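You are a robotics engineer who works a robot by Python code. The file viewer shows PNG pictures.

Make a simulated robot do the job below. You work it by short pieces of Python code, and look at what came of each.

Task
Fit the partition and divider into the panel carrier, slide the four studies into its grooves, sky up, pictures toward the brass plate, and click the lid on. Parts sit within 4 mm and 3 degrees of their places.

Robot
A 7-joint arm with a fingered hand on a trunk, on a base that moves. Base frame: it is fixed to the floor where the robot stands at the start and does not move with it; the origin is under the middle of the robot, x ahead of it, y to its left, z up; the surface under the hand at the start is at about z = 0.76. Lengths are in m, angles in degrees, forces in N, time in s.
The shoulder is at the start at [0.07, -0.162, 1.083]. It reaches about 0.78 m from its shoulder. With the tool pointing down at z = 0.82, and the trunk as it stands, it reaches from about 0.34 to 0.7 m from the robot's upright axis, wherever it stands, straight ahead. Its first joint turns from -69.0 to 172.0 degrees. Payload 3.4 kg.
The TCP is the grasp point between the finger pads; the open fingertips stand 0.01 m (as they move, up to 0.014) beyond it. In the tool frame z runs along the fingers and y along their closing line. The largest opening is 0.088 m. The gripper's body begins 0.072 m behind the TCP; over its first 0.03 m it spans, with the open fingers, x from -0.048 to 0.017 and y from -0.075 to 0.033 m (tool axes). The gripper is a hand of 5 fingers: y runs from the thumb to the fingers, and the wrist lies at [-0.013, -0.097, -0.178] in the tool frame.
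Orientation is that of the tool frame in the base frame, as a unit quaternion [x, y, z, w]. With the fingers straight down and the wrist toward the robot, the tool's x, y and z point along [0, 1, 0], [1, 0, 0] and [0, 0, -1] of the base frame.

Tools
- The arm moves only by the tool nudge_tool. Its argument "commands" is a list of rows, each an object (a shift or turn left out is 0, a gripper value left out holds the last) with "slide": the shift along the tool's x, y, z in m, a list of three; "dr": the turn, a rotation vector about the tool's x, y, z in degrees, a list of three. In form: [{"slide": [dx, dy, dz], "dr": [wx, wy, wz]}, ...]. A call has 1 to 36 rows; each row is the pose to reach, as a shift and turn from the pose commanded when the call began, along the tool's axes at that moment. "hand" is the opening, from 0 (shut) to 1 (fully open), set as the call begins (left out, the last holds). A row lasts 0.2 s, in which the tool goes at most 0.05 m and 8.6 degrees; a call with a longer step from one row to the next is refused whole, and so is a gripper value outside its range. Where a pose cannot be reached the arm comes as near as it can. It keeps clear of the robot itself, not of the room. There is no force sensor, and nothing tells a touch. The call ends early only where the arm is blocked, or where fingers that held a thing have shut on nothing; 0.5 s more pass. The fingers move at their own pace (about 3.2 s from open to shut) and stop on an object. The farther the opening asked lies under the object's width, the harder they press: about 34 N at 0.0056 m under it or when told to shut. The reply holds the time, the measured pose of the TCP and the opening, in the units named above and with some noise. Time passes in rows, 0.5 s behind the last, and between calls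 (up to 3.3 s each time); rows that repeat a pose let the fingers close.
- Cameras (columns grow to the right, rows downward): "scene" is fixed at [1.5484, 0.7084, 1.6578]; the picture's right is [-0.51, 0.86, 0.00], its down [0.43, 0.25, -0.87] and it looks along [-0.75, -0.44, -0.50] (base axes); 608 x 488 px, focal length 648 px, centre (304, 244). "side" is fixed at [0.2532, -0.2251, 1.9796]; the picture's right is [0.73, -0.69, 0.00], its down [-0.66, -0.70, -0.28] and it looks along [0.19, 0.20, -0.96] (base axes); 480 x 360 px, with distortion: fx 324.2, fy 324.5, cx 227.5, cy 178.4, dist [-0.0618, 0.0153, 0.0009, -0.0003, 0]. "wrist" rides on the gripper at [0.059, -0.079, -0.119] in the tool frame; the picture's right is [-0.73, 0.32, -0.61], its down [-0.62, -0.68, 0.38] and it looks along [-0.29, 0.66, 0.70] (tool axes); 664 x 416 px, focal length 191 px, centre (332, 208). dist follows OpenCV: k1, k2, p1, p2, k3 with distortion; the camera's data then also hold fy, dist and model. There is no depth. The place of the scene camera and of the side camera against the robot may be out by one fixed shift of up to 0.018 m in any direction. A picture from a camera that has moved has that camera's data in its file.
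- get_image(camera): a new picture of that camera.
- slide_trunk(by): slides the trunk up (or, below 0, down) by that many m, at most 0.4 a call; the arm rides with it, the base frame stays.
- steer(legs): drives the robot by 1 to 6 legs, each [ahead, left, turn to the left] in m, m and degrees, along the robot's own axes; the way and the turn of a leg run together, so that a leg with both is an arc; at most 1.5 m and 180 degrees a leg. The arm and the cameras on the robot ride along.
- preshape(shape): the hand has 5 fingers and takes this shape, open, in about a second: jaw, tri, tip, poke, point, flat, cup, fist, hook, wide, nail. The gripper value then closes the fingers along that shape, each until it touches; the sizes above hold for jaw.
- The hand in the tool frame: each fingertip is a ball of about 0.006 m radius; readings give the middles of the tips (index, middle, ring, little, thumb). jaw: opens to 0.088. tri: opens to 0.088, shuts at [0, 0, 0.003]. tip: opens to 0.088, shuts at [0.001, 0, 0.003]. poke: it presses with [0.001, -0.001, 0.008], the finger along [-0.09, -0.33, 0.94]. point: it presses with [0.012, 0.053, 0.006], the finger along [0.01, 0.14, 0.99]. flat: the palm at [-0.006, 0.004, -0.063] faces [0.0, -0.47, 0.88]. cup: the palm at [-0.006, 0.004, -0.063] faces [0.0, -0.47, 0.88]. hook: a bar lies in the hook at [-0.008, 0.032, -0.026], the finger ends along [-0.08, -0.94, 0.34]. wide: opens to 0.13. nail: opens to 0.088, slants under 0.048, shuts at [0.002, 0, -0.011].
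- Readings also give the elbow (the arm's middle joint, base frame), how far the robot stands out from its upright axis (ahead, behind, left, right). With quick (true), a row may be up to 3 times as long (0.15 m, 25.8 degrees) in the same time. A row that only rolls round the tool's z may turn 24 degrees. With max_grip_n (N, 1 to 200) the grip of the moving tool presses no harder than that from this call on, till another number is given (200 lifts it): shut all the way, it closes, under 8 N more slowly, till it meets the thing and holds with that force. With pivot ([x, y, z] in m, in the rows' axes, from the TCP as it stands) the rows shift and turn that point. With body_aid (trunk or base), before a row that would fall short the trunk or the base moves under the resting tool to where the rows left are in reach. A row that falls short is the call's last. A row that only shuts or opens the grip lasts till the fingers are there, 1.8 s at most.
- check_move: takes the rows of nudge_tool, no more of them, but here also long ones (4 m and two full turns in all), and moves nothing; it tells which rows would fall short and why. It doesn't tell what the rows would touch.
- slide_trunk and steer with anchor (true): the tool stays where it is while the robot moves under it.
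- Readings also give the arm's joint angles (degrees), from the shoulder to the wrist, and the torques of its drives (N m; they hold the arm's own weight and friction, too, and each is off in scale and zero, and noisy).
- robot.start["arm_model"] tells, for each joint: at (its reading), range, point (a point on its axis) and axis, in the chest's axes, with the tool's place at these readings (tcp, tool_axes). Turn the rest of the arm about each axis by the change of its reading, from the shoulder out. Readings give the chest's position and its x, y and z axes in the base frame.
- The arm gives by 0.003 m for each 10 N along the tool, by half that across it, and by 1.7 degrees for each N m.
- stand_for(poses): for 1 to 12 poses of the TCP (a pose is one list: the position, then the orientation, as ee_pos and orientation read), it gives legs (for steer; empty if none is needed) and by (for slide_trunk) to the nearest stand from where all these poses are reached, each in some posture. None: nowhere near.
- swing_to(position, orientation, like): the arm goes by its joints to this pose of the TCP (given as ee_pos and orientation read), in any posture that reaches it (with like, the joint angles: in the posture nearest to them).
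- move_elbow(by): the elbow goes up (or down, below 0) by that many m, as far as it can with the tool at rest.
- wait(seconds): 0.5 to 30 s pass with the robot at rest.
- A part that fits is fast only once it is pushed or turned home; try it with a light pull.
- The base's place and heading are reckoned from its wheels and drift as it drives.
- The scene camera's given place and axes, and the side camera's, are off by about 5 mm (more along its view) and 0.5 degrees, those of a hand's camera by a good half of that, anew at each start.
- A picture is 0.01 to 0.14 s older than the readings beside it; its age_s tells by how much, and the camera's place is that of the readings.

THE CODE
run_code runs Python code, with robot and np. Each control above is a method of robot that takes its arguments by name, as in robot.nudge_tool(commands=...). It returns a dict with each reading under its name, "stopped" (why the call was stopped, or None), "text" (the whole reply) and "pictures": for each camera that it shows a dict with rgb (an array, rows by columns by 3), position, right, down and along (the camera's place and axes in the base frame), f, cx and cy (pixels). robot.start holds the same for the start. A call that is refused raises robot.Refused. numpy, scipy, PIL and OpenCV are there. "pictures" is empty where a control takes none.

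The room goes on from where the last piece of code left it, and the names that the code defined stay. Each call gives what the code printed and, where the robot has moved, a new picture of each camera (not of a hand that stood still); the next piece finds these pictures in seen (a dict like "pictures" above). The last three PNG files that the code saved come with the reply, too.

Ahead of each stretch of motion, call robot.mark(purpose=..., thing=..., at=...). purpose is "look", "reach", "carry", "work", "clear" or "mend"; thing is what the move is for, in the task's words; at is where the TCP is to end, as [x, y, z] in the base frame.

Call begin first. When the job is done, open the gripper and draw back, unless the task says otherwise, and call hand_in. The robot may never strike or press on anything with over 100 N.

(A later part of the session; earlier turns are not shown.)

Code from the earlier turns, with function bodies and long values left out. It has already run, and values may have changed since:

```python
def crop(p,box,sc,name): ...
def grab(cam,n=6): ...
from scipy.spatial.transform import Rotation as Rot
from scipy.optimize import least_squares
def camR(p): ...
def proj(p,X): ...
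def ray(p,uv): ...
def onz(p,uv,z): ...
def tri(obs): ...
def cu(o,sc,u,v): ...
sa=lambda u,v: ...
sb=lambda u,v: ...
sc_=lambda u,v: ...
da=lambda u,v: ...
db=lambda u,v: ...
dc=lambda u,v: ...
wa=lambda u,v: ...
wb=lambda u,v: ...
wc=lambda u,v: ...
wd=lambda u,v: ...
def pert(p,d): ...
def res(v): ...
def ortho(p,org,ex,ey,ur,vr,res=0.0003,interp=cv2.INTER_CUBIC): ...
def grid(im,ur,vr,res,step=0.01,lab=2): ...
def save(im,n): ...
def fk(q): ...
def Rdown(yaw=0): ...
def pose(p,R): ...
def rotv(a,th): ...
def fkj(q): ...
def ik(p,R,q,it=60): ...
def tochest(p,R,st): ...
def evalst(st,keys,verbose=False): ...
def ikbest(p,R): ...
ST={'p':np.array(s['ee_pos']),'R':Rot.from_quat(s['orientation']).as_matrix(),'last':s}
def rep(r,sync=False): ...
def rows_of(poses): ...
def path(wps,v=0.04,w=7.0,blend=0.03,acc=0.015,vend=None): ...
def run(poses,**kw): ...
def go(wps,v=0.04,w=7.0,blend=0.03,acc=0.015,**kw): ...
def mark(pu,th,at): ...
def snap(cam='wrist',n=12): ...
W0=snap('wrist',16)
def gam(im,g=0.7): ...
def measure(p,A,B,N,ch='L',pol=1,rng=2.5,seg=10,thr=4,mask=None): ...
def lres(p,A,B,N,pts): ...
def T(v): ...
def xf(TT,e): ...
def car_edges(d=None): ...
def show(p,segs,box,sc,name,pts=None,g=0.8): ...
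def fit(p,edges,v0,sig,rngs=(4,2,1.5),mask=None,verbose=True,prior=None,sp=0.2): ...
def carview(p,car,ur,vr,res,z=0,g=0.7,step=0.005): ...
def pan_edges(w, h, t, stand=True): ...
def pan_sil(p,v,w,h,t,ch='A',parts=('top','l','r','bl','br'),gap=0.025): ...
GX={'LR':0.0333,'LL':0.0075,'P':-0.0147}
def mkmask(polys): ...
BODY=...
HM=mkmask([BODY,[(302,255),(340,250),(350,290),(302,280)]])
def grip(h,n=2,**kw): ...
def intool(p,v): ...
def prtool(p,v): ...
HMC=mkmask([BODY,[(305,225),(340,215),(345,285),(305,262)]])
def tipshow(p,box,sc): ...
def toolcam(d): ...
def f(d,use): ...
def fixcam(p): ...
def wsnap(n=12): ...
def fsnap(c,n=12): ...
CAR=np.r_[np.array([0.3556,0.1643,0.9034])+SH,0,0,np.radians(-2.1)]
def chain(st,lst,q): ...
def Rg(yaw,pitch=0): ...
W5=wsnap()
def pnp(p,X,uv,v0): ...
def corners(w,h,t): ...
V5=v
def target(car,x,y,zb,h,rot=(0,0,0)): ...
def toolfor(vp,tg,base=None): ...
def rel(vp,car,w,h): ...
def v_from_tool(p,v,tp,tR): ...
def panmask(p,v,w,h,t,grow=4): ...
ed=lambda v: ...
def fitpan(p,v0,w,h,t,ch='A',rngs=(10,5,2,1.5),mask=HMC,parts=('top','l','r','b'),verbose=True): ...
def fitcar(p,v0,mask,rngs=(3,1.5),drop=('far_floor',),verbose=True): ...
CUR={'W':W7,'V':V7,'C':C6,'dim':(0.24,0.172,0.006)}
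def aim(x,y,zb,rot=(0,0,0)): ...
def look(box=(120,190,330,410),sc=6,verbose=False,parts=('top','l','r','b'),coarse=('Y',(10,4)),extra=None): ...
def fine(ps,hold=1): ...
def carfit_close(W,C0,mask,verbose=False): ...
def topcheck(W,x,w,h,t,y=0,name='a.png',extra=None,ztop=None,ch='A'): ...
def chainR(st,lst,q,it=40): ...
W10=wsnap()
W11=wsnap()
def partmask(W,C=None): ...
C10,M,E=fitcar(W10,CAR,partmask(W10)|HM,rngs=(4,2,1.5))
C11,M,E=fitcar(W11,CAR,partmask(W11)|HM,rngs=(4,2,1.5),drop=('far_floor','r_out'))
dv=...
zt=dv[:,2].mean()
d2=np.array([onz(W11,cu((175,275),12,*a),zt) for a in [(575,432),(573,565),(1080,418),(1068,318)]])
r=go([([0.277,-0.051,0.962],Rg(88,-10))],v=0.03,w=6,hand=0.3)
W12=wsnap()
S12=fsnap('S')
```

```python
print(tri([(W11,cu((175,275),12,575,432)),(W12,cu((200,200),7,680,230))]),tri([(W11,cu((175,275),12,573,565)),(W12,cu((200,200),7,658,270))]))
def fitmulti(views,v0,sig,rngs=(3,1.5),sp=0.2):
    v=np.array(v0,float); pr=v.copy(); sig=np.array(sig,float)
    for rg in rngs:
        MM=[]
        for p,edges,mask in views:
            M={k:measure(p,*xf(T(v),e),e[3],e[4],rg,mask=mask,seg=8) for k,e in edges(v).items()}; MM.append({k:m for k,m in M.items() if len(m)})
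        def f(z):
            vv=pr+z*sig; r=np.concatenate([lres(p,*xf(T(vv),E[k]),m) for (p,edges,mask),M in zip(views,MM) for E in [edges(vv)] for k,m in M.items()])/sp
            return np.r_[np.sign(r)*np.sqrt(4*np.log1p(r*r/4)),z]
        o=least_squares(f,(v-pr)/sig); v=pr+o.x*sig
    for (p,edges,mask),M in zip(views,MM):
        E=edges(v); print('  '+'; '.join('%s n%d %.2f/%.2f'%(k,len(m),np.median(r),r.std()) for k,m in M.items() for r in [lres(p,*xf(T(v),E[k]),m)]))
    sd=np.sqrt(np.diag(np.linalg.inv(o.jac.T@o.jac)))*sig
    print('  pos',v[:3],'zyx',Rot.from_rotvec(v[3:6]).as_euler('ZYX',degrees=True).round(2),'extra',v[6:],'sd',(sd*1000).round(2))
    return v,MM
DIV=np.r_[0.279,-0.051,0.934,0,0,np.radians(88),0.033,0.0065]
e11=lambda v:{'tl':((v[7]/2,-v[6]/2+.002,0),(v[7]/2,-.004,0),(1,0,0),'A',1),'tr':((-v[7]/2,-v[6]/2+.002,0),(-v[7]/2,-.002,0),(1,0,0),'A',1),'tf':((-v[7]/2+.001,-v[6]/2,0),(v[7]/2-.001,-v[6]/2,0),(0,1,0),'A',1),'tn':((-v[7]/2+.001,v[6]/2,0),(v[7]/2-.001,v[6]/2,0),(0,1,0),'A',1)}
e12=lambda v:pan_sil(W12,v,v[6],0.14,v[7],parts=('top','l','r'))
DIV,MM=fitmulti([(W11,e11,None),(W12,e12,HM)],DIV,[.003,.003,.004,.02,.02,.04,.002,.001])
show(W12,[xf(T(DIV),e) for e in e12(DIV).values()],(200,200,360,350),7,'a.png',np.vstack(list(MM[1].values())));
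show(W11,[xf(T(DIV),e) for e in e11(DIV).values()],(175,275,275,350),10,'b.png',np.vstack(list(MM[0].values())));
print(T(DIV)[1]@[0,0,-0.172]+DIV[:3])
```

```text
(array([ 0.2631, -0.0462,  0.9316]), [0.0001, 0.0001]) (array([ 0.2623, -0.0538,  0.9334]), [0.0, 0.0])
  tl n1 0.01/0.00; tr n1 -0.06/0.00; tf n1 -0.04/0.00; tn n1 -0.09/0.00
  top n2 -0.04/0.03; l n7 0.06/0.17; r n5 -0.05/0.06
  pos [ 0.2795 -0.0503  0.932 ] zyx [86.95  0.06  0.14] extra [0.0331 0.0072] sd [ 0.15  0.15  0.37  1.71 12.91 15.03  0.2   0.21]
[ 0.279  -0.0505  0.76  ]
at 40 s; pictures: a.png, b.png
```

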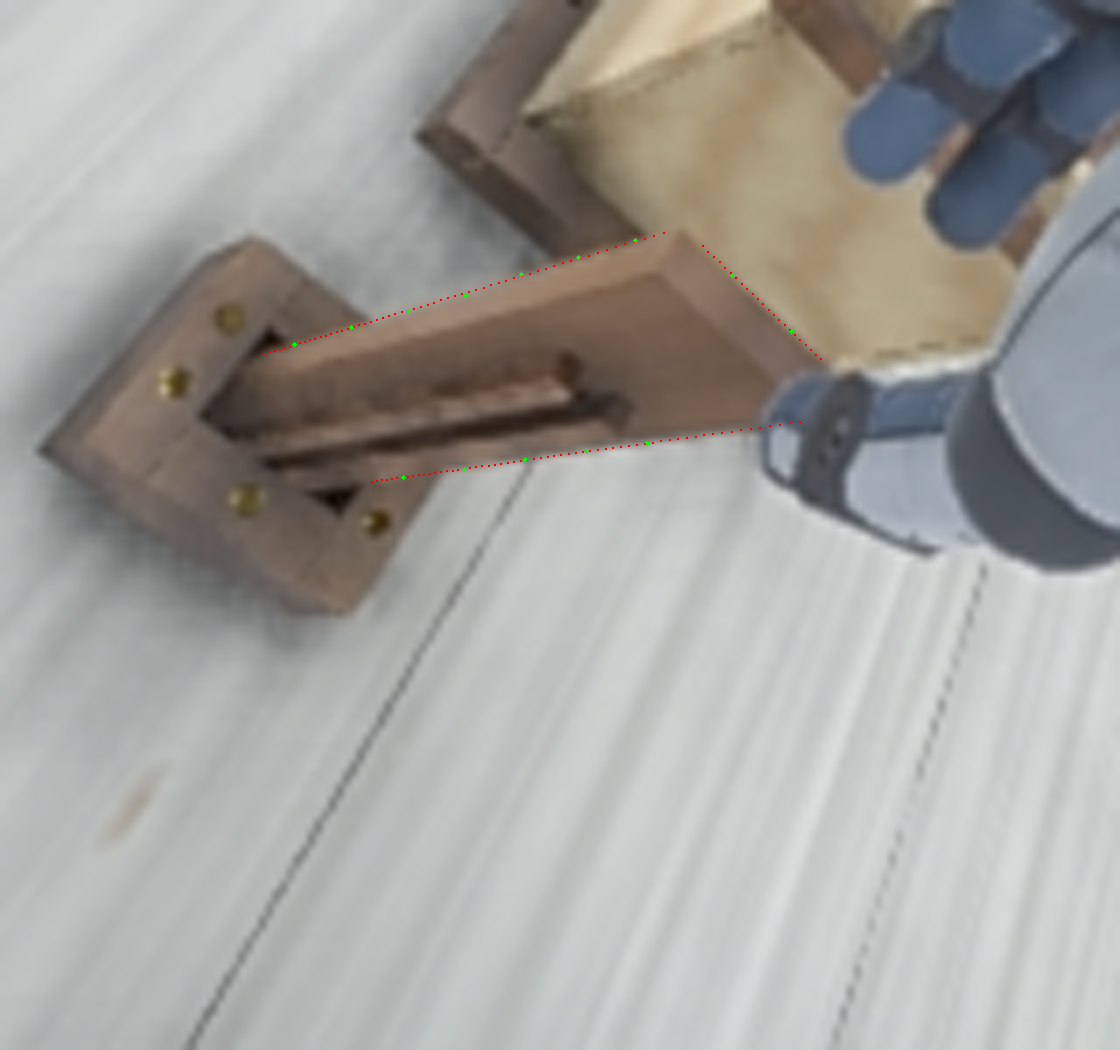

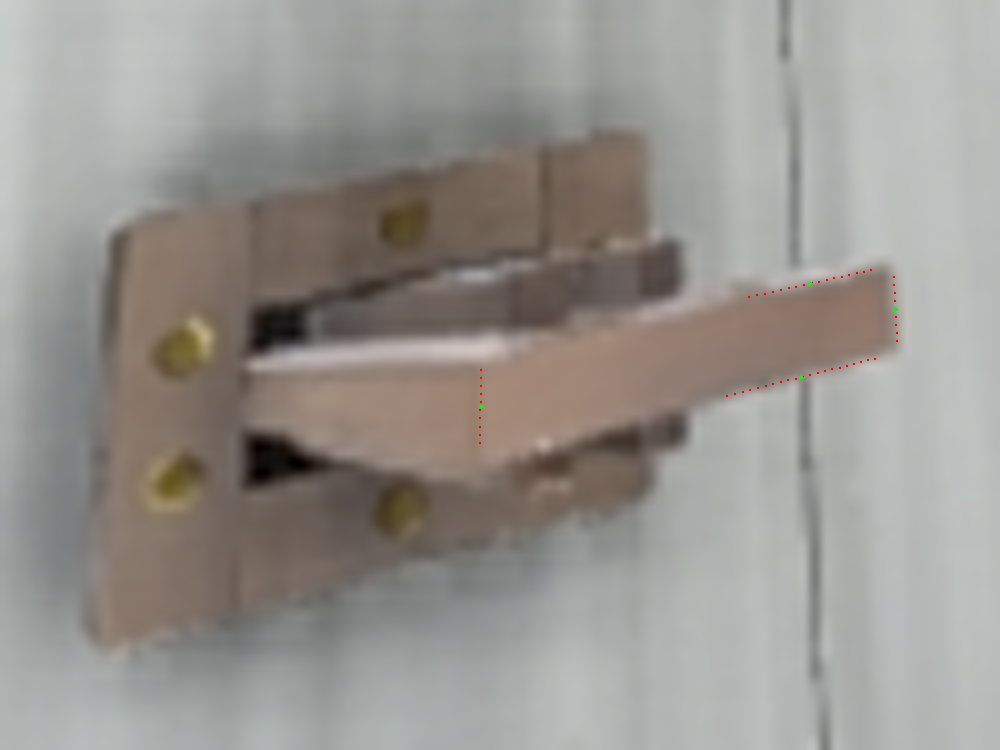

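```python
mark('reach','divider',[0.278,-0.0505,0.921])
pl=path([([0.2778,-0.0503,0.921],Rg(88,-10))],v=0.02,acc=0.01)
r=run(pl); W13=wsnap()
r=grip(0,1)
W14=wsnap()
for W in (W13,W14):
    v,MM=fitmulti([(W,lambda v:pan_sil(W,v,0.033,0.14,0.007,parts=('top','l','r')),HM|HMC)],DIV[:6],[.003,.003,.001,.02,.02,.04],rngs=(5,2))
save(np.hstack([show(W,[xf(T(DIV),e) for e in e12(DIV).values()],(210,200,360,310),5,None) for W in (W13,W14)]),'a.png')
```

```text
t 41.1 stop None pos [ 0.278  -0.05    0.9207] err [ 0.2  0.3 -0.3] rerr [-0.05  0.13 -0.08] w 0.0265
   q [74.8, 32.5, -124.3, 119.6, -156.6, 30.8, -148.7] tq [9.58, -0.09, 4.07, 2.12, -0.24, -0.31, 0.05] base [-0.0592, -0.057, 0.1] chest [-0.0576, -0.0621, 1.3214]
t 42.9 stop None pos [ 0.2782 -0.0499  0.9205] err [ 0.4  0.4 -0.5] rerr [ 0.07  0.13 -0.07] w 0.001
   q [74.8, 32.5, -124.2, 119.5, -156.7, 30.7, -148.7] tq [9.4, 0.71, 3.77, 2.35, -0.14, -0.26, 0.02] base [-0.0592, -0.057, 0.1] chest [-0.0576, -0.062, 1.3214]
   tips [[0.0076, 0.0068, 0.0034], [-0.007, 0.0057, 0.0025], [-0.0204, -0.0063, -0.0511], [-0.0298, -0.0065, -0.0554], [0.0022, -0.007, 0.0022]]
  l n6 0.05/0.14; r n4 -0.01/0.03
  pos [ 0.2792 -0.0502  0.932 ] zyx [86.88  0.27  0.18] extra [] sd [ 1.53  1.6   1.    3.31 15.89 30.41]
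  l n6 0.03/0.11; r n4 -0.02/0.16
  pos [ 0.2759 -0.0527  0.932 ] zyx [84.38  0.93  0.18] extra [] sd [ 1.4   1.55  1.    3.3  15.56 32.29]
at 43 s; pictures: scene, wrist, side, a.png
```

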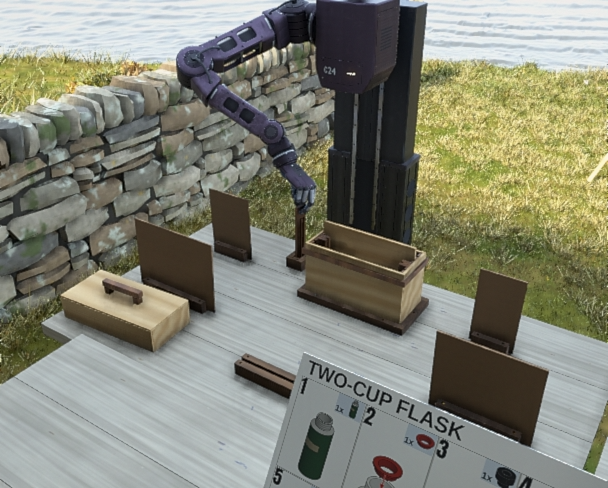

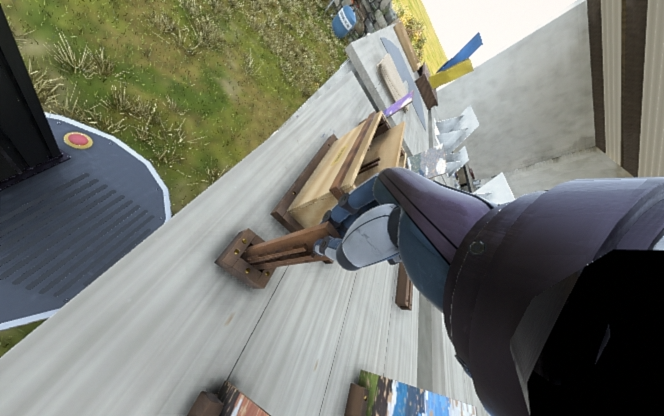

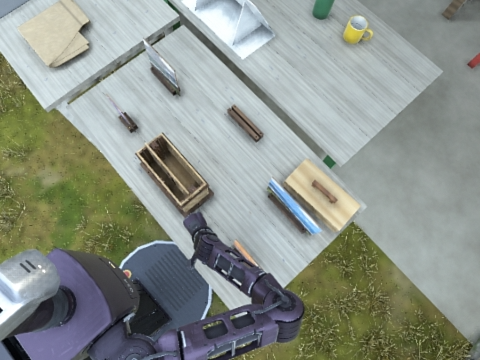

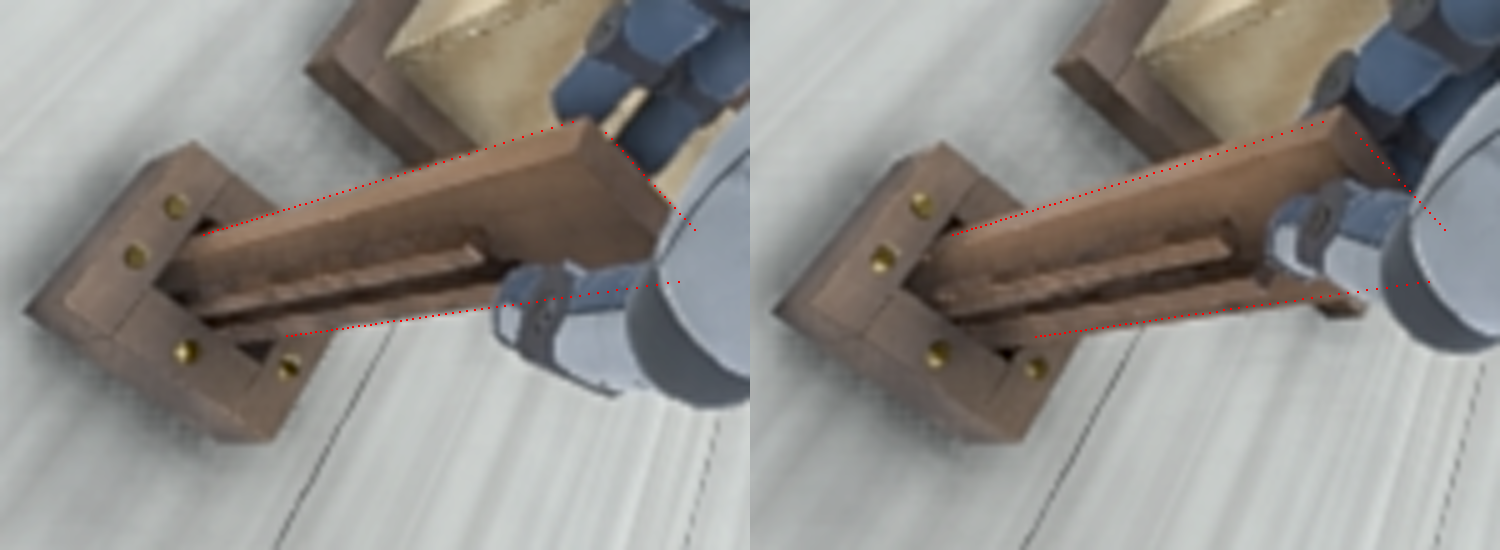

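```python
mark('carry','divider',[0.311,0.154,0.927])
p=ST['p']
r=go([([p[0],p[1],1.09],None),([0.297,0.15,1.095],None)],v=0.035,acc=0.006,blend=0.06)
W15=wsnap(); S15=fsnap('S'); print(r['fingertips'])
crop(gam(W15['rgb']),(170,150,380,330),6,'a.png'); crop(gam(S15['rgb']),(320,110,420,260),8,'b.png')
```

```text
t 46.8 stop None pos [0.2982 0.1517 1.0944] err [ 1.2  1.7 -0.6] rerr [-0.05  0.13 -0.08] w 0.0006
   q [99.6, -1.7, -108.9, 107.3, -116.8, 39.5, -145.8] tq [10.73, 1.11, 5.18, -0.49, -0.31, -0.31, 0.07] base [-0.0592, -0.057, 0.1] chest [-0.0563, -0.0611, 1.3217]
[[0.0081, 0.0073, 0.0027], [-0.007, 0.0057, 0.0025], [-0.0213, -0.0039, -0.0552], [-0.0304, -0.0052, -0.0583], [0.0001, -0.0068, 0.0016]]
at 47 s; pictures: scene, wrist, side, a.png, b.png
```

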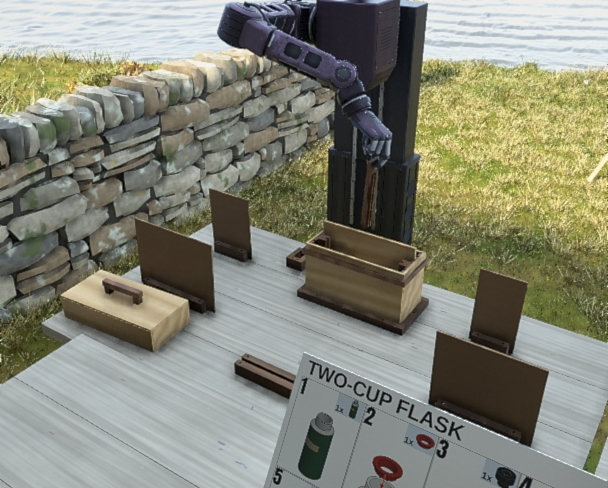

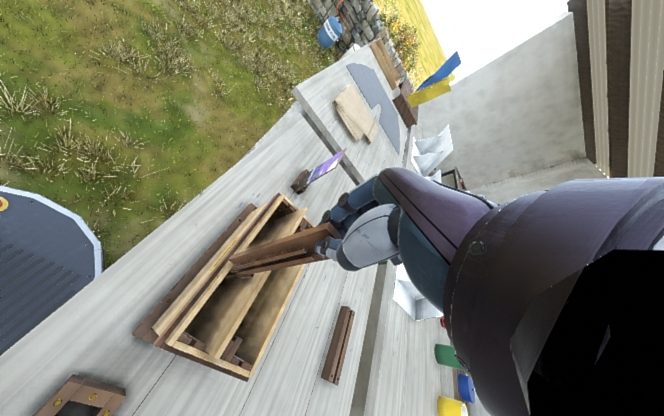

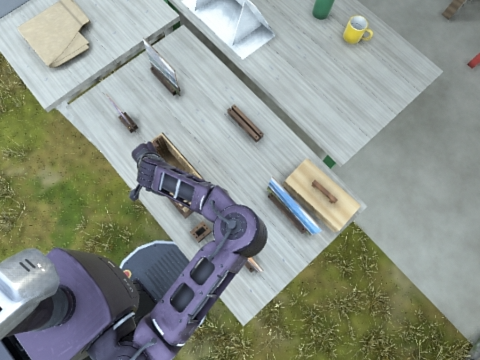

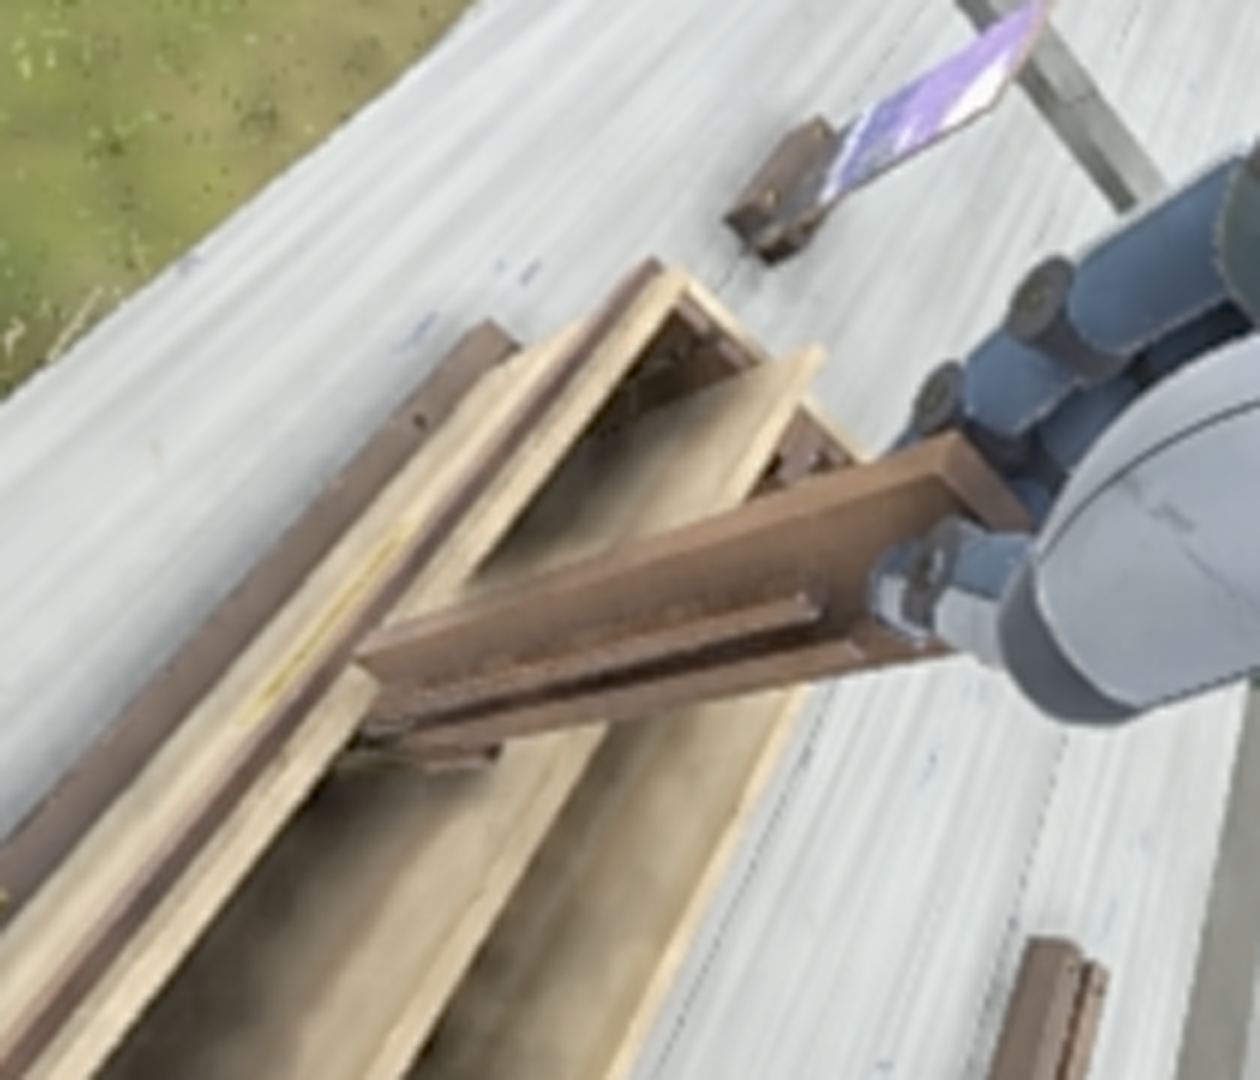

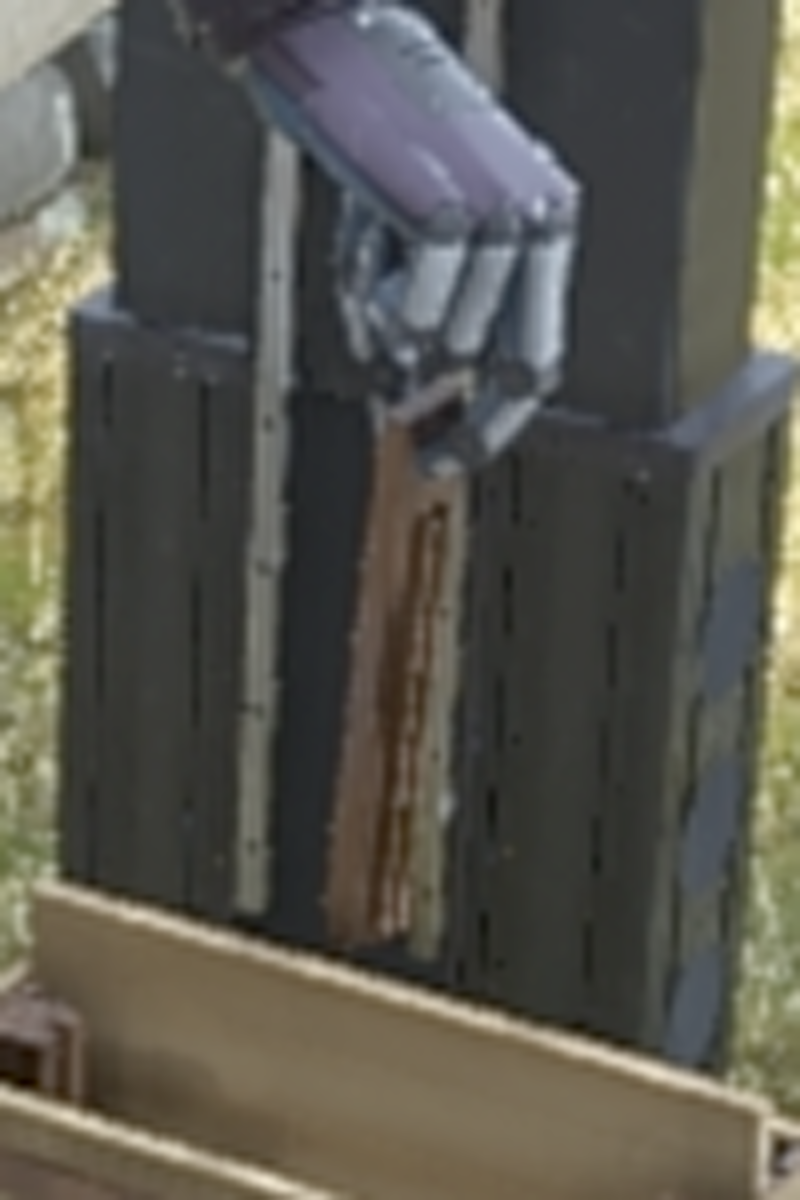

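```python
HMT=mkmask([[(664,170),(500,195),(400,160),(370,168),(345,183),(336,200),(345,232),(335,236),(327,234),(314,243),(313,252),(323,260),(335,263),(345,273),(360,272),(400,268),(440,320),(465,416),(664,416)]])
DW,DH,DT=0.033,0.171,0.007
def div_edges(v,L=None,bottom=True):
    w,h,t=DW,DH,DT; L=L or h
    e={'top':((t/2,w/2-.002,0),(t/2,w/2-.018,0),(0,0,1),'A',1),'topf':((-t/2,w/2-.002,0),(-t/2,w/2-.012,0),(0,0,1),'L',1),
       'tn':((-t/2+.001,w/2,0),(t/2-.001,w/2,0),(0,0,1),'L',-1),
       'l':((t/2,w/2,-.003),(t/2,w/2,-L+.012),(0,1,0),'A',1),'lf':((-t/2,w/2,-.003),(-t/2,w/2,-.08),(1,0,0),'L',1),
       'r':((-t/2,-w/2,-.02),(-t/2,-w/2,-min(L,0.13)),(0,-1,0),'L',1)}
    if bottom: e['b']=((-t/2,w/2-.001,-h),(-t/2,w/2-.008,-h),(0,0,-1),'A',1)
    return e
v,MM=fitmulti([(W13,lambda v:div_edges(v,0.14,False),mkmask([BODY[:3]+[(345,225),(340,250),(305,250),(305,280)]+BODY[7:]]))],DIV[:6],[.001,.001,.001,.02,.02,.1],rngs=(3,2))
print(intool(W13,v)[0]*1000)
vp=v_from_tool(W13,v,W15['tp'],W15['tR'])
X=[(DT/2,DW/2,0),(-DT/2,DW/2,0),(-DT/2,DW/2,-DH)]; uv=np.array([cu((170,150),6,*a) for a in [(953,428),(941,478),(352,657)]])
o=least_squares(lambda v:np.r_[(proj(W15,np.array(X)@T(v)[1].T+v[:3])-uv).ravel()/0.3,(v-vp)/[.001,.002,.001,.2,.2,.2]],vp,x_scale=0.001)
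V15,MM=fitmulti([(W15,div_edges,HMT)],o.x,[.001,.001,.001,.03,.03,.15],rngs=(3,2))
print(intool(W15,V15)[0]*1000)
C15,M,E=fitcar(W15,CUR['C'],partmask(W15)|HMT|panmask(W15,V15,DW,DH,0.02),rngs=(4,2,1.5))
def divrel(V,C):
    t,R=T(C); tp,Rp=T(V); Rr=R.T@Rp; tr=R.T@(tp-t)
    print('  divider in carrier mm: bottom near',((tr+Rr@[0,DW/2,-DH])*1000).round(2),'far',((tr+Rr@[0,-DW/2,-DH])*1000).round(2),'top',(tr*1000).round(2),'deg',np.degrees(Rot.from_matrix(Rr@Rot.from_euler('z',-90,degrees=True).as_matrix()).as_rotvec()).round(2))
divrel(V15,C15)
def boxsegs(V,w,h,t):
    tt,R=T(V); P=lambda a,b,c:R@np.array([a*t/2,b*w/2,-c*h])+tt
    return [(P(a,b,0),P(a,b,1)) for a in(-1,1) for b in(-1,1)]+[(P(a,-1,c),P(a,1,c)) for a in(-1,1) for c in(0,1)]+[(P(-1,b,c),P(1,b,c)) for b in(-1,1) for c in(0,1)]
show(W15,[xf(T(V15),e) for e in div_edges(V15).values()]+E,(215,205,355,295),9,'a.png',np.vstack(list(MM[0].values())))
show(S15,boxsegs(V15,DW,DH,DT)+E,(320,140,420,280),8,'b.png');
```

```text
top n2 0.20/0.48; tn n1 0.05/0.00; l n9 0.15/0.34; lf n6 -0.06/0.06; r n3 0.07/0.05
  pos [ 0.2787 -0.0506  0.9326] zyx [89.21  1.12  0.98] extra [] sd [ 0.44  0.5   0.64  2.27 13.73 11.27]
[ -3.2786   0.3679 -11.3109]
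  top n1 -0.12/0.00; tn n1 1.98/0.00; l n10 -0.47/0.93; lf n7 0.31/0.23; r n5 -0.09/0.13; b n1 0.10/0.00
  pos [0.2981 0.1556 1.1061] zyx [99.23  3.68  1.57] extra [] sd [0.53 0.53 0.65 1.76 5.04 6.55]
[ -2.4027   4.859  -11.2943]
  far_in n10 0.09/0.11; near_in1 n7 -0.01/0.05; near_in2 n4 -0.06/0.06; l_in n1 0.17/0.00; r_in n4 -0.02/0.04; far_out n11 -0.14/0.05; l_out n1 0.13/0.00; r_out n8 0.02/0.08
  pos [0.3491 0.1683 0.9087] rot [ 0.09  0.1  -2.15] extra [] sd [0.15 0.06 0.3 ] [0.1  0.1  0.06] []
  divider in carrier mm: bottom near [-69.08 -29.48  27.26] far [-36.73 -23.03  26.41] top [-50.78 -14.3  197.4 ] deg [-3.92  1.11 11.32]
at 47 s; pictures: a.png, b.png
```

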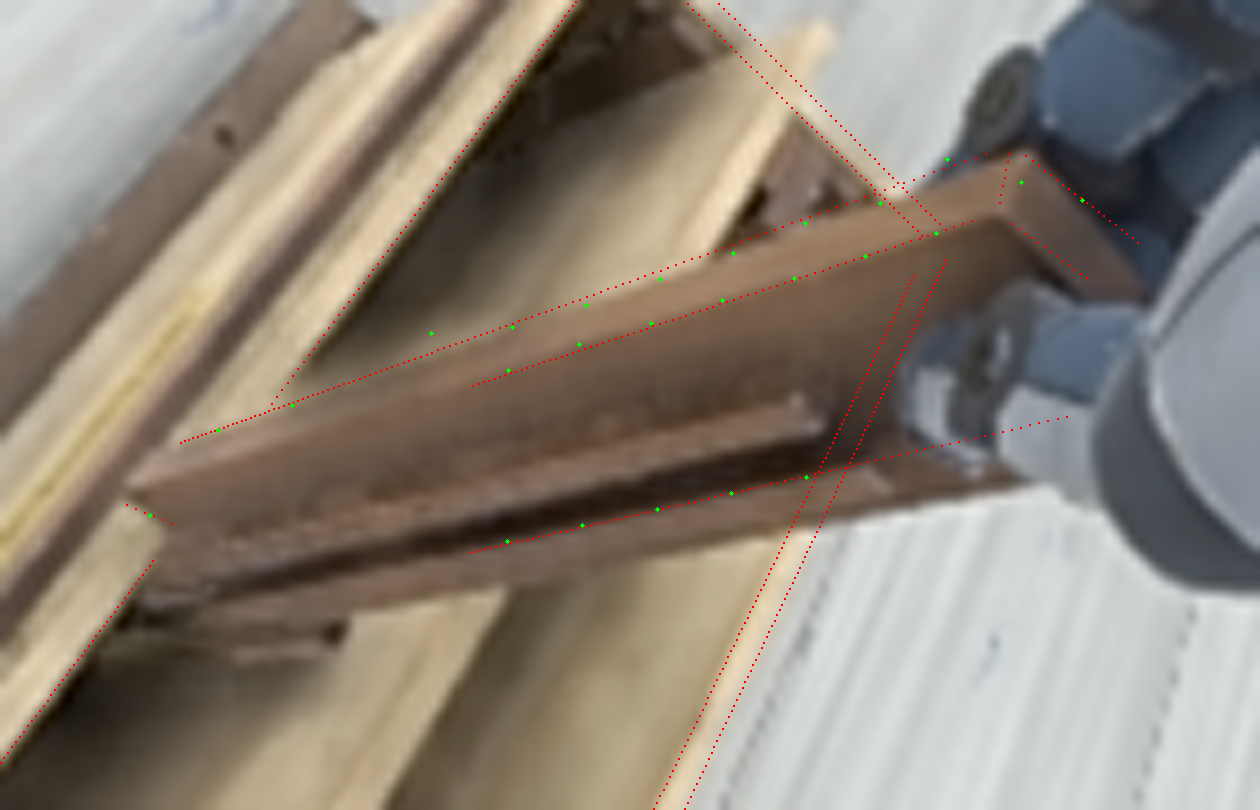

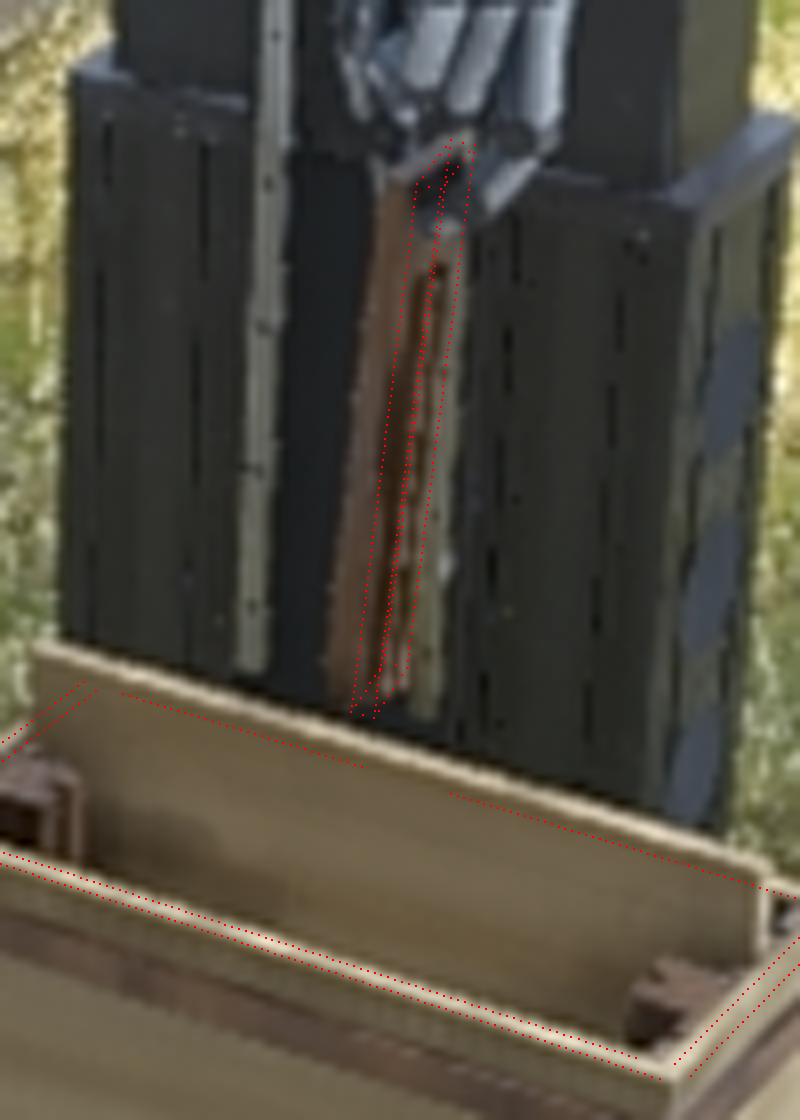

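```python
def manfit(p,edges,pts,v0,sig,sp=0.25):
    v0=np.array(v0);sig=np.array(sig)
    def f(z):
        v=v0+z*sig;E=edges(v); return np.r_[np.concatenate([lres(p,*xf(T(v),E[k]),np.array(m)) for k,m in pts.items()])/sp,z]
    o=least_squares(f,np.zeros(len(v0))); print('  man res',(o.fun[:-len(v0)]*sp).round(2),'z',o.x.round(1)); return v0+o.x*sig
c9=lambda L:[cu((215,205),9,*a) for a in L]
pts={'r':c9([(1030,483),(800,528),(500,590),(360,613)]),'l':c9([(1025,150),(700,268),(200,438)]),'lf':c9([(1000,207),(510,370)]),'top':c9([(1032,152),(1140,280)]),'topf':c9([(1000,207),(1080,295)]),'b':c9([(125,497),(165,540)])}
v=manfit(W15,div_edges,pts,vp,[.0015,.003,.001,.1,.1,.2]); divrel(v,C15)
V15,MM=fitmulti([(W15,div_edges,HMT)],v,[.001,.001,.0007,.02,.02,.05],rngs=(1.2,1.0)); divrel(V15,C15); print(intool(W15,V15)[0]*1000)
show(W15,boxsegs(V15,DW,DH,DT)+E,(215,205,355,295),9,'a.png',np.vstack(list(MM[0].values())))
show(S15,boxsegs(V15,DW,DH,DT)+E,(320,140,420,280),8,'b.png');
```

```text
man res [-0.03 -0.09  0.2  -0.31  0.16 -0.34  0.1   0.1  -0.21  0.25  0.03 -0.2  -0.06 -0.53  0.59] z [ 0.3  0.5  0.1 -0.4  0.4 -0.3]
  divider in carrier mm: bottom near [-69.24 -29.14  27.46] far [-36.27 -30.39  26.93] top [-49.56 -17.41 197.72] deg [-4.16  0.99 -2.14]
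  top n1 0.02/0.00; tn n1 0.05/0.00; l n10 0.11/0.24; lf n7 -0.15/0.12; r n5 0.09/0.06; b n1 -0.04/0.00
  pos [0.2992 0.152  1.1072] zyx [85.62  3.91  1.1 ] extra [] sd [0.38 0.39 0.51 1.33 3.32 6.66]
  divider in carrier mm: bottom near [-69.49 -28.97  28.24] far [-36.53 -30.3   27.66] top [-49.56 -17.85 198.51] deg [-3.97  1.08 -2.27]
[ -3.784    1.3107 -12.1634]
at 47 s; pictures: a.png, b.png
```

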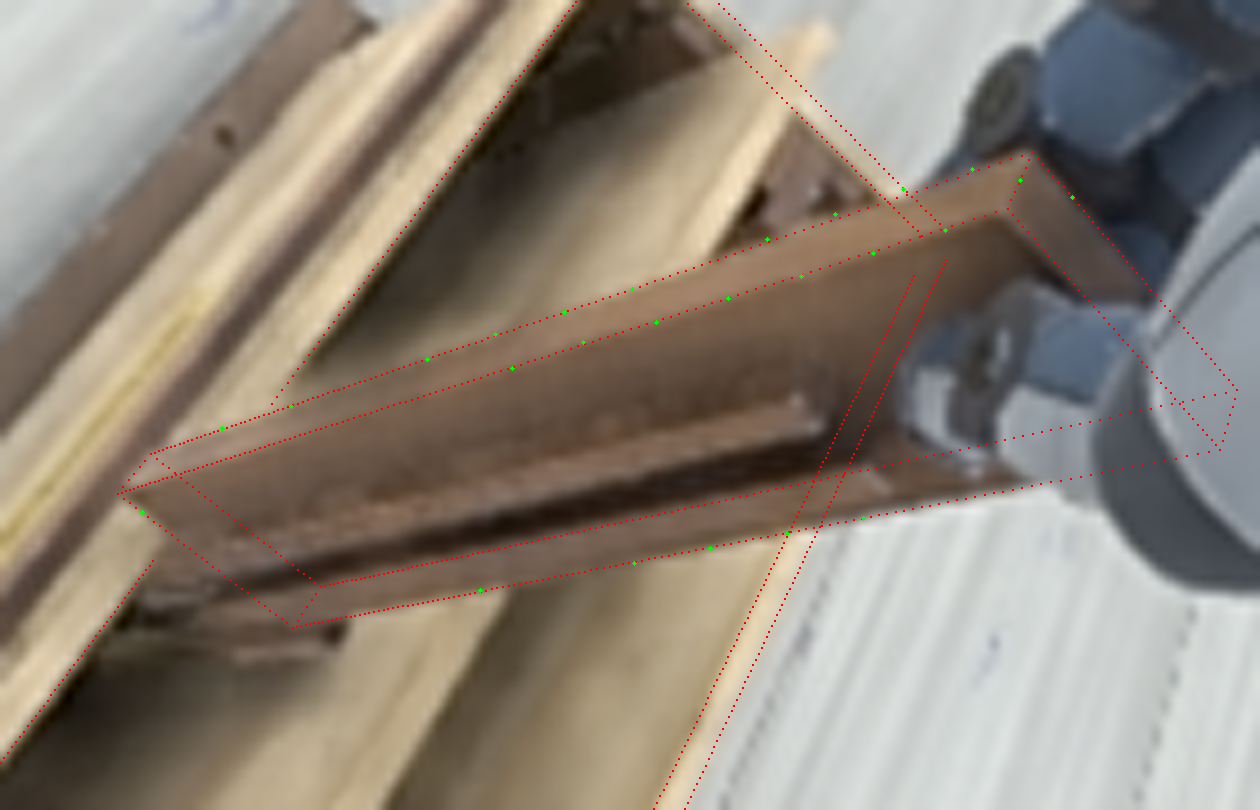

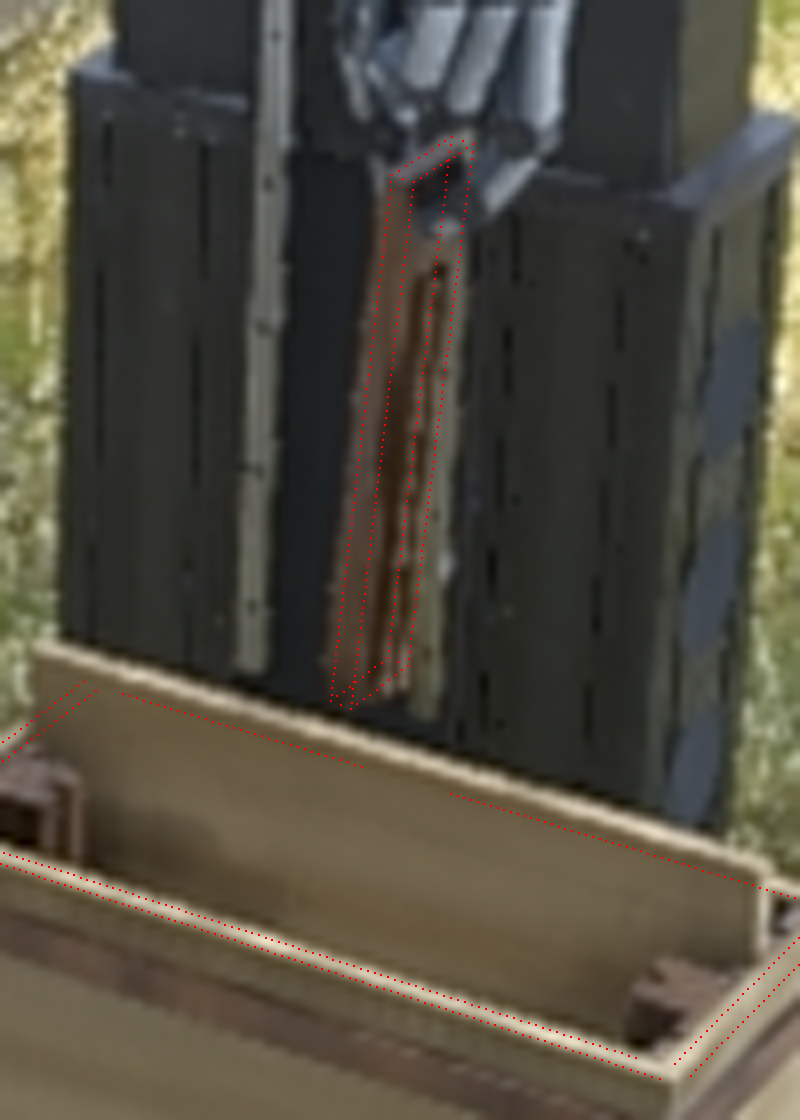

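```python
R90=Rot.from_euler('z',90,degrees=True).as_matrix()
def aimd(x,y,zb,rot=(0,0,0)):
    t,R=target(CUR['C'],x,y,zb,DH,rot); return toolfor(CUR['V'],(t,R@R90))
CUR.update(W=W15,V=V15,C=np.r_[C15[:3],0,0,C15[5]])
def lookd(rngs=(2,1.2)):
    W=wsnap(16); vp=v_from_tool(CUR['W'],CUR['V'],W['tp'],W['tR'])
    V,MM=fitmulti([(W,div_edges,HMT)],vp,[.0004,.0004,.0003,.02,.01,.02],rngs=rngs)
    C,M,E=fitcar(W,CUR['C'],partmask(W)|HMT|panmask(W,V,DW,DH,0.02),rngs=(3,1.5),verbose=False); print('  car',C[:3],np.degrees(C[3:]).round(2))
    divrel(vp,C);divrel(V,C)
    show(W,boxsegs(V,DW,DH,DT)+E,(215,205,355,295),9,'a.png',np.vstack(list(MM[0].values())))
    save(carview(W,C,(-0.03,0.06),(-0.07,0.07),0.00012,-0.001),'b.png')
    CUR.update(W=W,V=V,C=np.r_[C[:3],0,0,C[5]])
r=fine(aimd(-0.0362,-0.0152,0.006)); lookd()
tt,R=T(V5); ur=(-0.01,0.04);vr=(0.0,0.18)
save(np.hstack([grid(gam(ortho(W5,tt+R[:,0]*(-0.003-d),-R[:,1],-R[:,2],ur,vr,0.00018)),ur,vr,0.00018,0.005,1) for d in (0,0.004)]),'c.png')
```

```text
t 48.3 stop None pos [0.311  0.1538 1.0721] err [ 0.5287  0.5812 -1.1794] rerr [-0.19  0.13 -0.18] w 0.0006
   q [94.7, 0.1, -110.7, 105.3, -123.9, 34.9, -147.4] tq [11.13, -0.23, 5.18, -0.42, -0.27, -0.37, 0.01] base [-0.0592, -0.057, 0.1] chest [-0.0563, -0.0612, 1.3216]
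  top n1 -0.10/0.00; l n9 0.04/0.53; lf n1 0.84/0.00; r n5 -0.01/0.43
  pos [0.3118 0.1532 1.085 ] zyx [87.78  0.91 -0.51] extra [] sd [ 0.23  0.24  0.24  2.56  8.88 11.2 ]
  car [0.3487 0.1676 0.9088] [ 0.09  0.08 -2.11]
  divider in carrier mm: bottom near [-52.63 -15.96   5.33] far [-19.63 -16.03   5.38] top [-36.37 -15.42 176.35] deg [-0.19 -0.08 -0.12]
  divider in carrier mm: bottom near [-51.31 -18.48   5.03] far [-18.31 -18.54   5.37] top [-36.57 -15.52 176.16] deg [-1.   -0.59 -0.11]
at 48 s; pictures: scene, wrist, side, a.png, b.png, c.png
```

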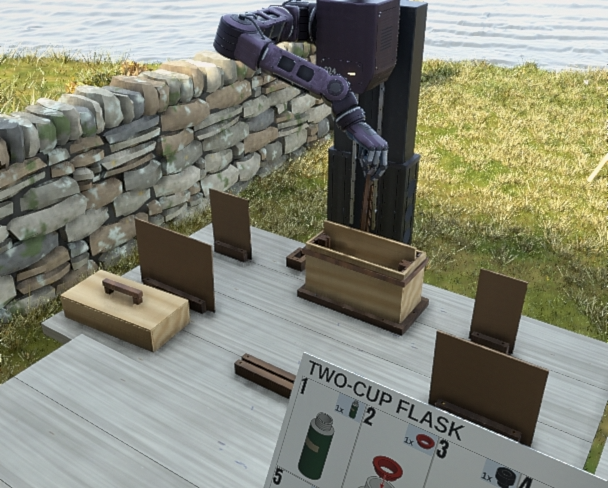

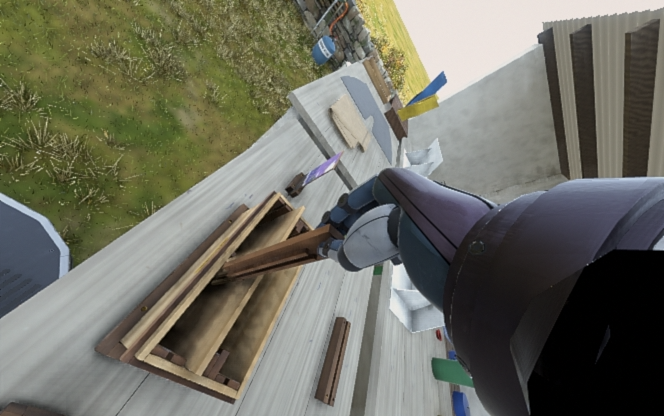

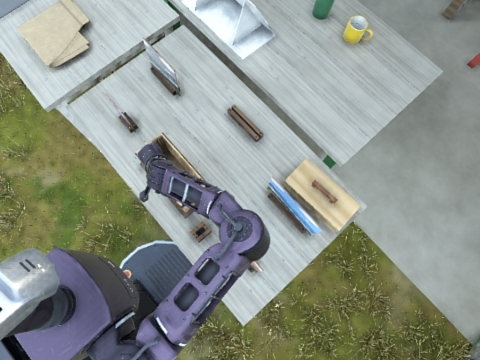

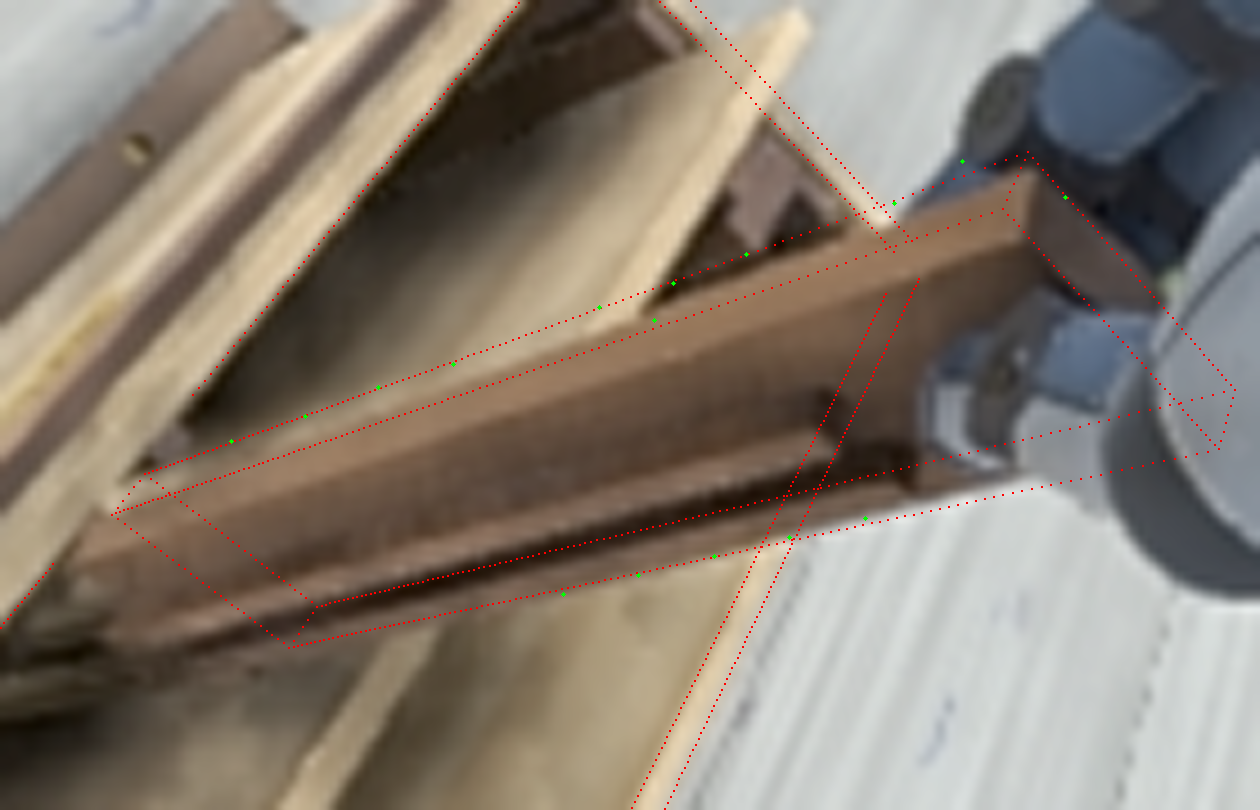

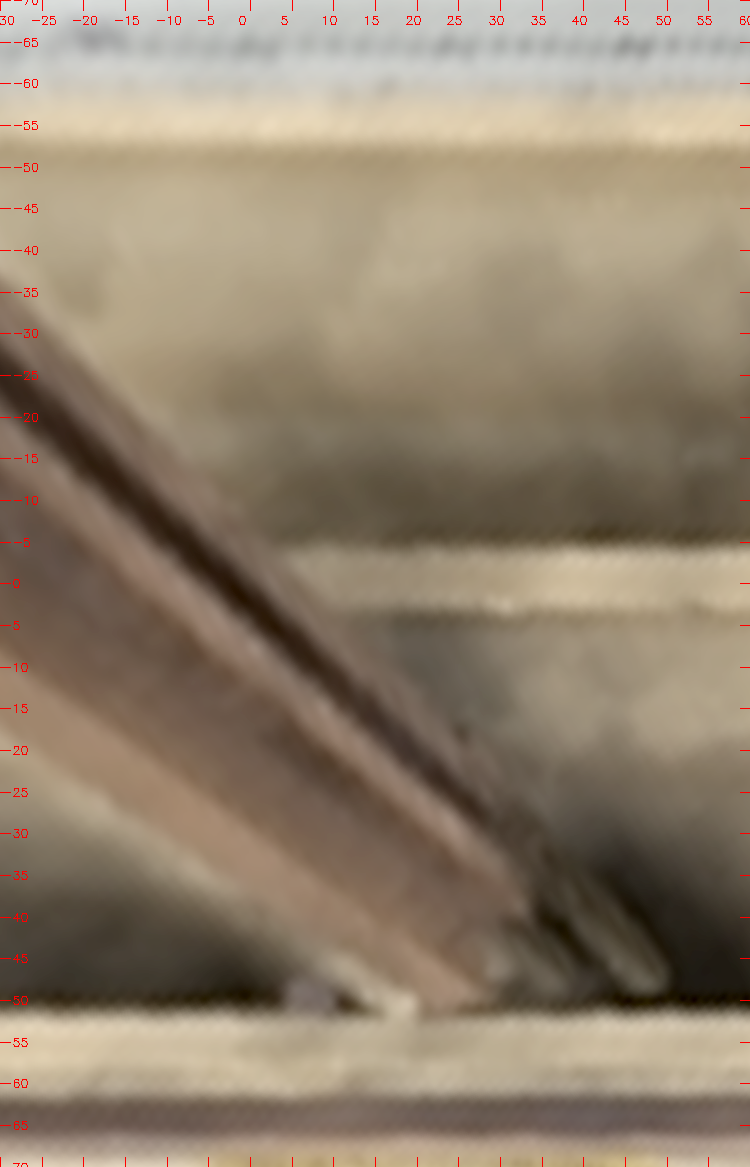

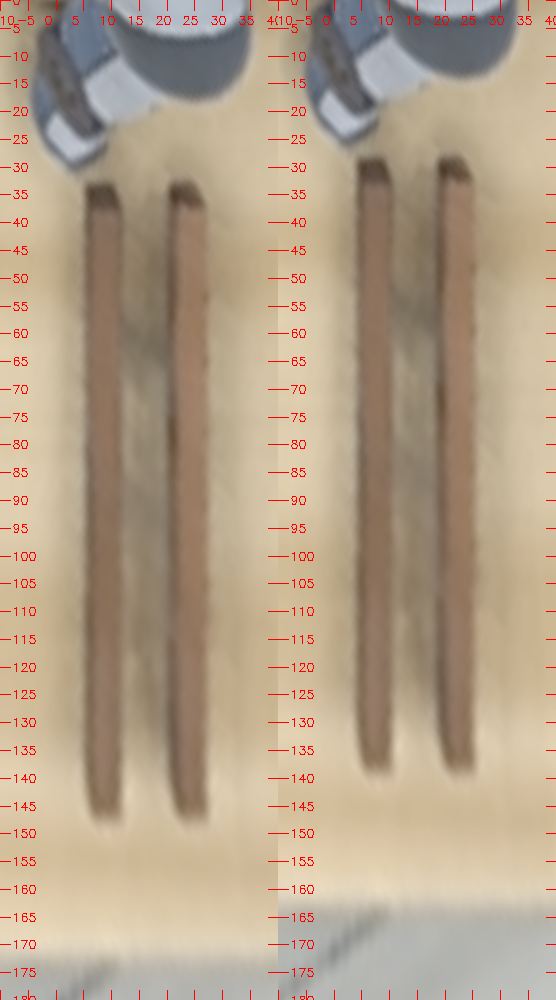

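```python
W16=CUR['W']; C16=CUR['C']; S16=fsnap('S'); print(ST['last']['fingertips'])
vp=v_from_tool(W15,V15,W16['tp'],W16['tR'])
pts={'r':c9([(1030,478),(790,535),(440,625)]),'l':c9([(1035,168),(870,228),(640,322),(100,520)]),'lf':c9([(1028,238),(500,425),(80,570)]),'top':c9([(1040,170),(1160,285)]),'topf':c9([(1030,238),(1115,308)]),'b':c9([(68,575)])}
v=manfit(W16,div_edges,pts,vp,[.0015,.003,.001,.1,.1,.2]); divrel(v,C16)
V16,MM=fitmulti([(W16,div_edges,HMT)],v,[.001,.001,.0007,.02,.02,.05],rngs=(1.2,1.0)); divrel(V16,C16); print(intool(W16,V16)[0]*1000)
show(W16,boxsegs(V16,DW,DH,DT),(215,205,355,295),9,'a.png',np.vstack(list(MM[0].values())))
show(S16,boxsegs(V16,DW,DH,DT),(320,120,420,260),8,'b.png');
```

```text
[[0.0073, 0.0046, 0.0038], [-0.0062, 0.007, 0.0022], [-0.0213, -0.0039, -0.0552], [-0.0304, -0.0052, -0.0583], [-0.0018, -0.0069, 0.0012]]
  man res [ 0.24 -0.2  -0.1   0.3   0.52 -0.25  0.29 -0.33 -0.47 -0.18  0.15 -0.56  0.11  0.3  -0.05] z [ 0.8  0.4  0.5 -0.4  0.6  0.9]
  divider in carrier mm: bottom near [-52.29 -28.73   6.61] far [-19.83 -22.82   6.  ] top [-34.94 -14.34 176.92] deg [-3.79  0.72 10.35]
  tn n1 0.04/0.00; l n12 0.06/0.19; lf n8 -0.10/0.13; r n7 0.07/0.17; b n1 0.00/0.00
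  pos [0.3125 0.1537 1.0862] zyx [98.47  3.97  1.58] extra [] sd [0.39 0.44 0.52 1.25 3.72 5.09]
  divider in carrier mm: bottom near [-54.37 -30.7    7.31] far [-21.93 -24.7    6.4 ] top [-35.69 -15.21 177.38] deg [-4.1   1.21 10.52]
[ -4.4096   1.8347 -13.0275]
at 48 s; pictures: a.png, b.png
```

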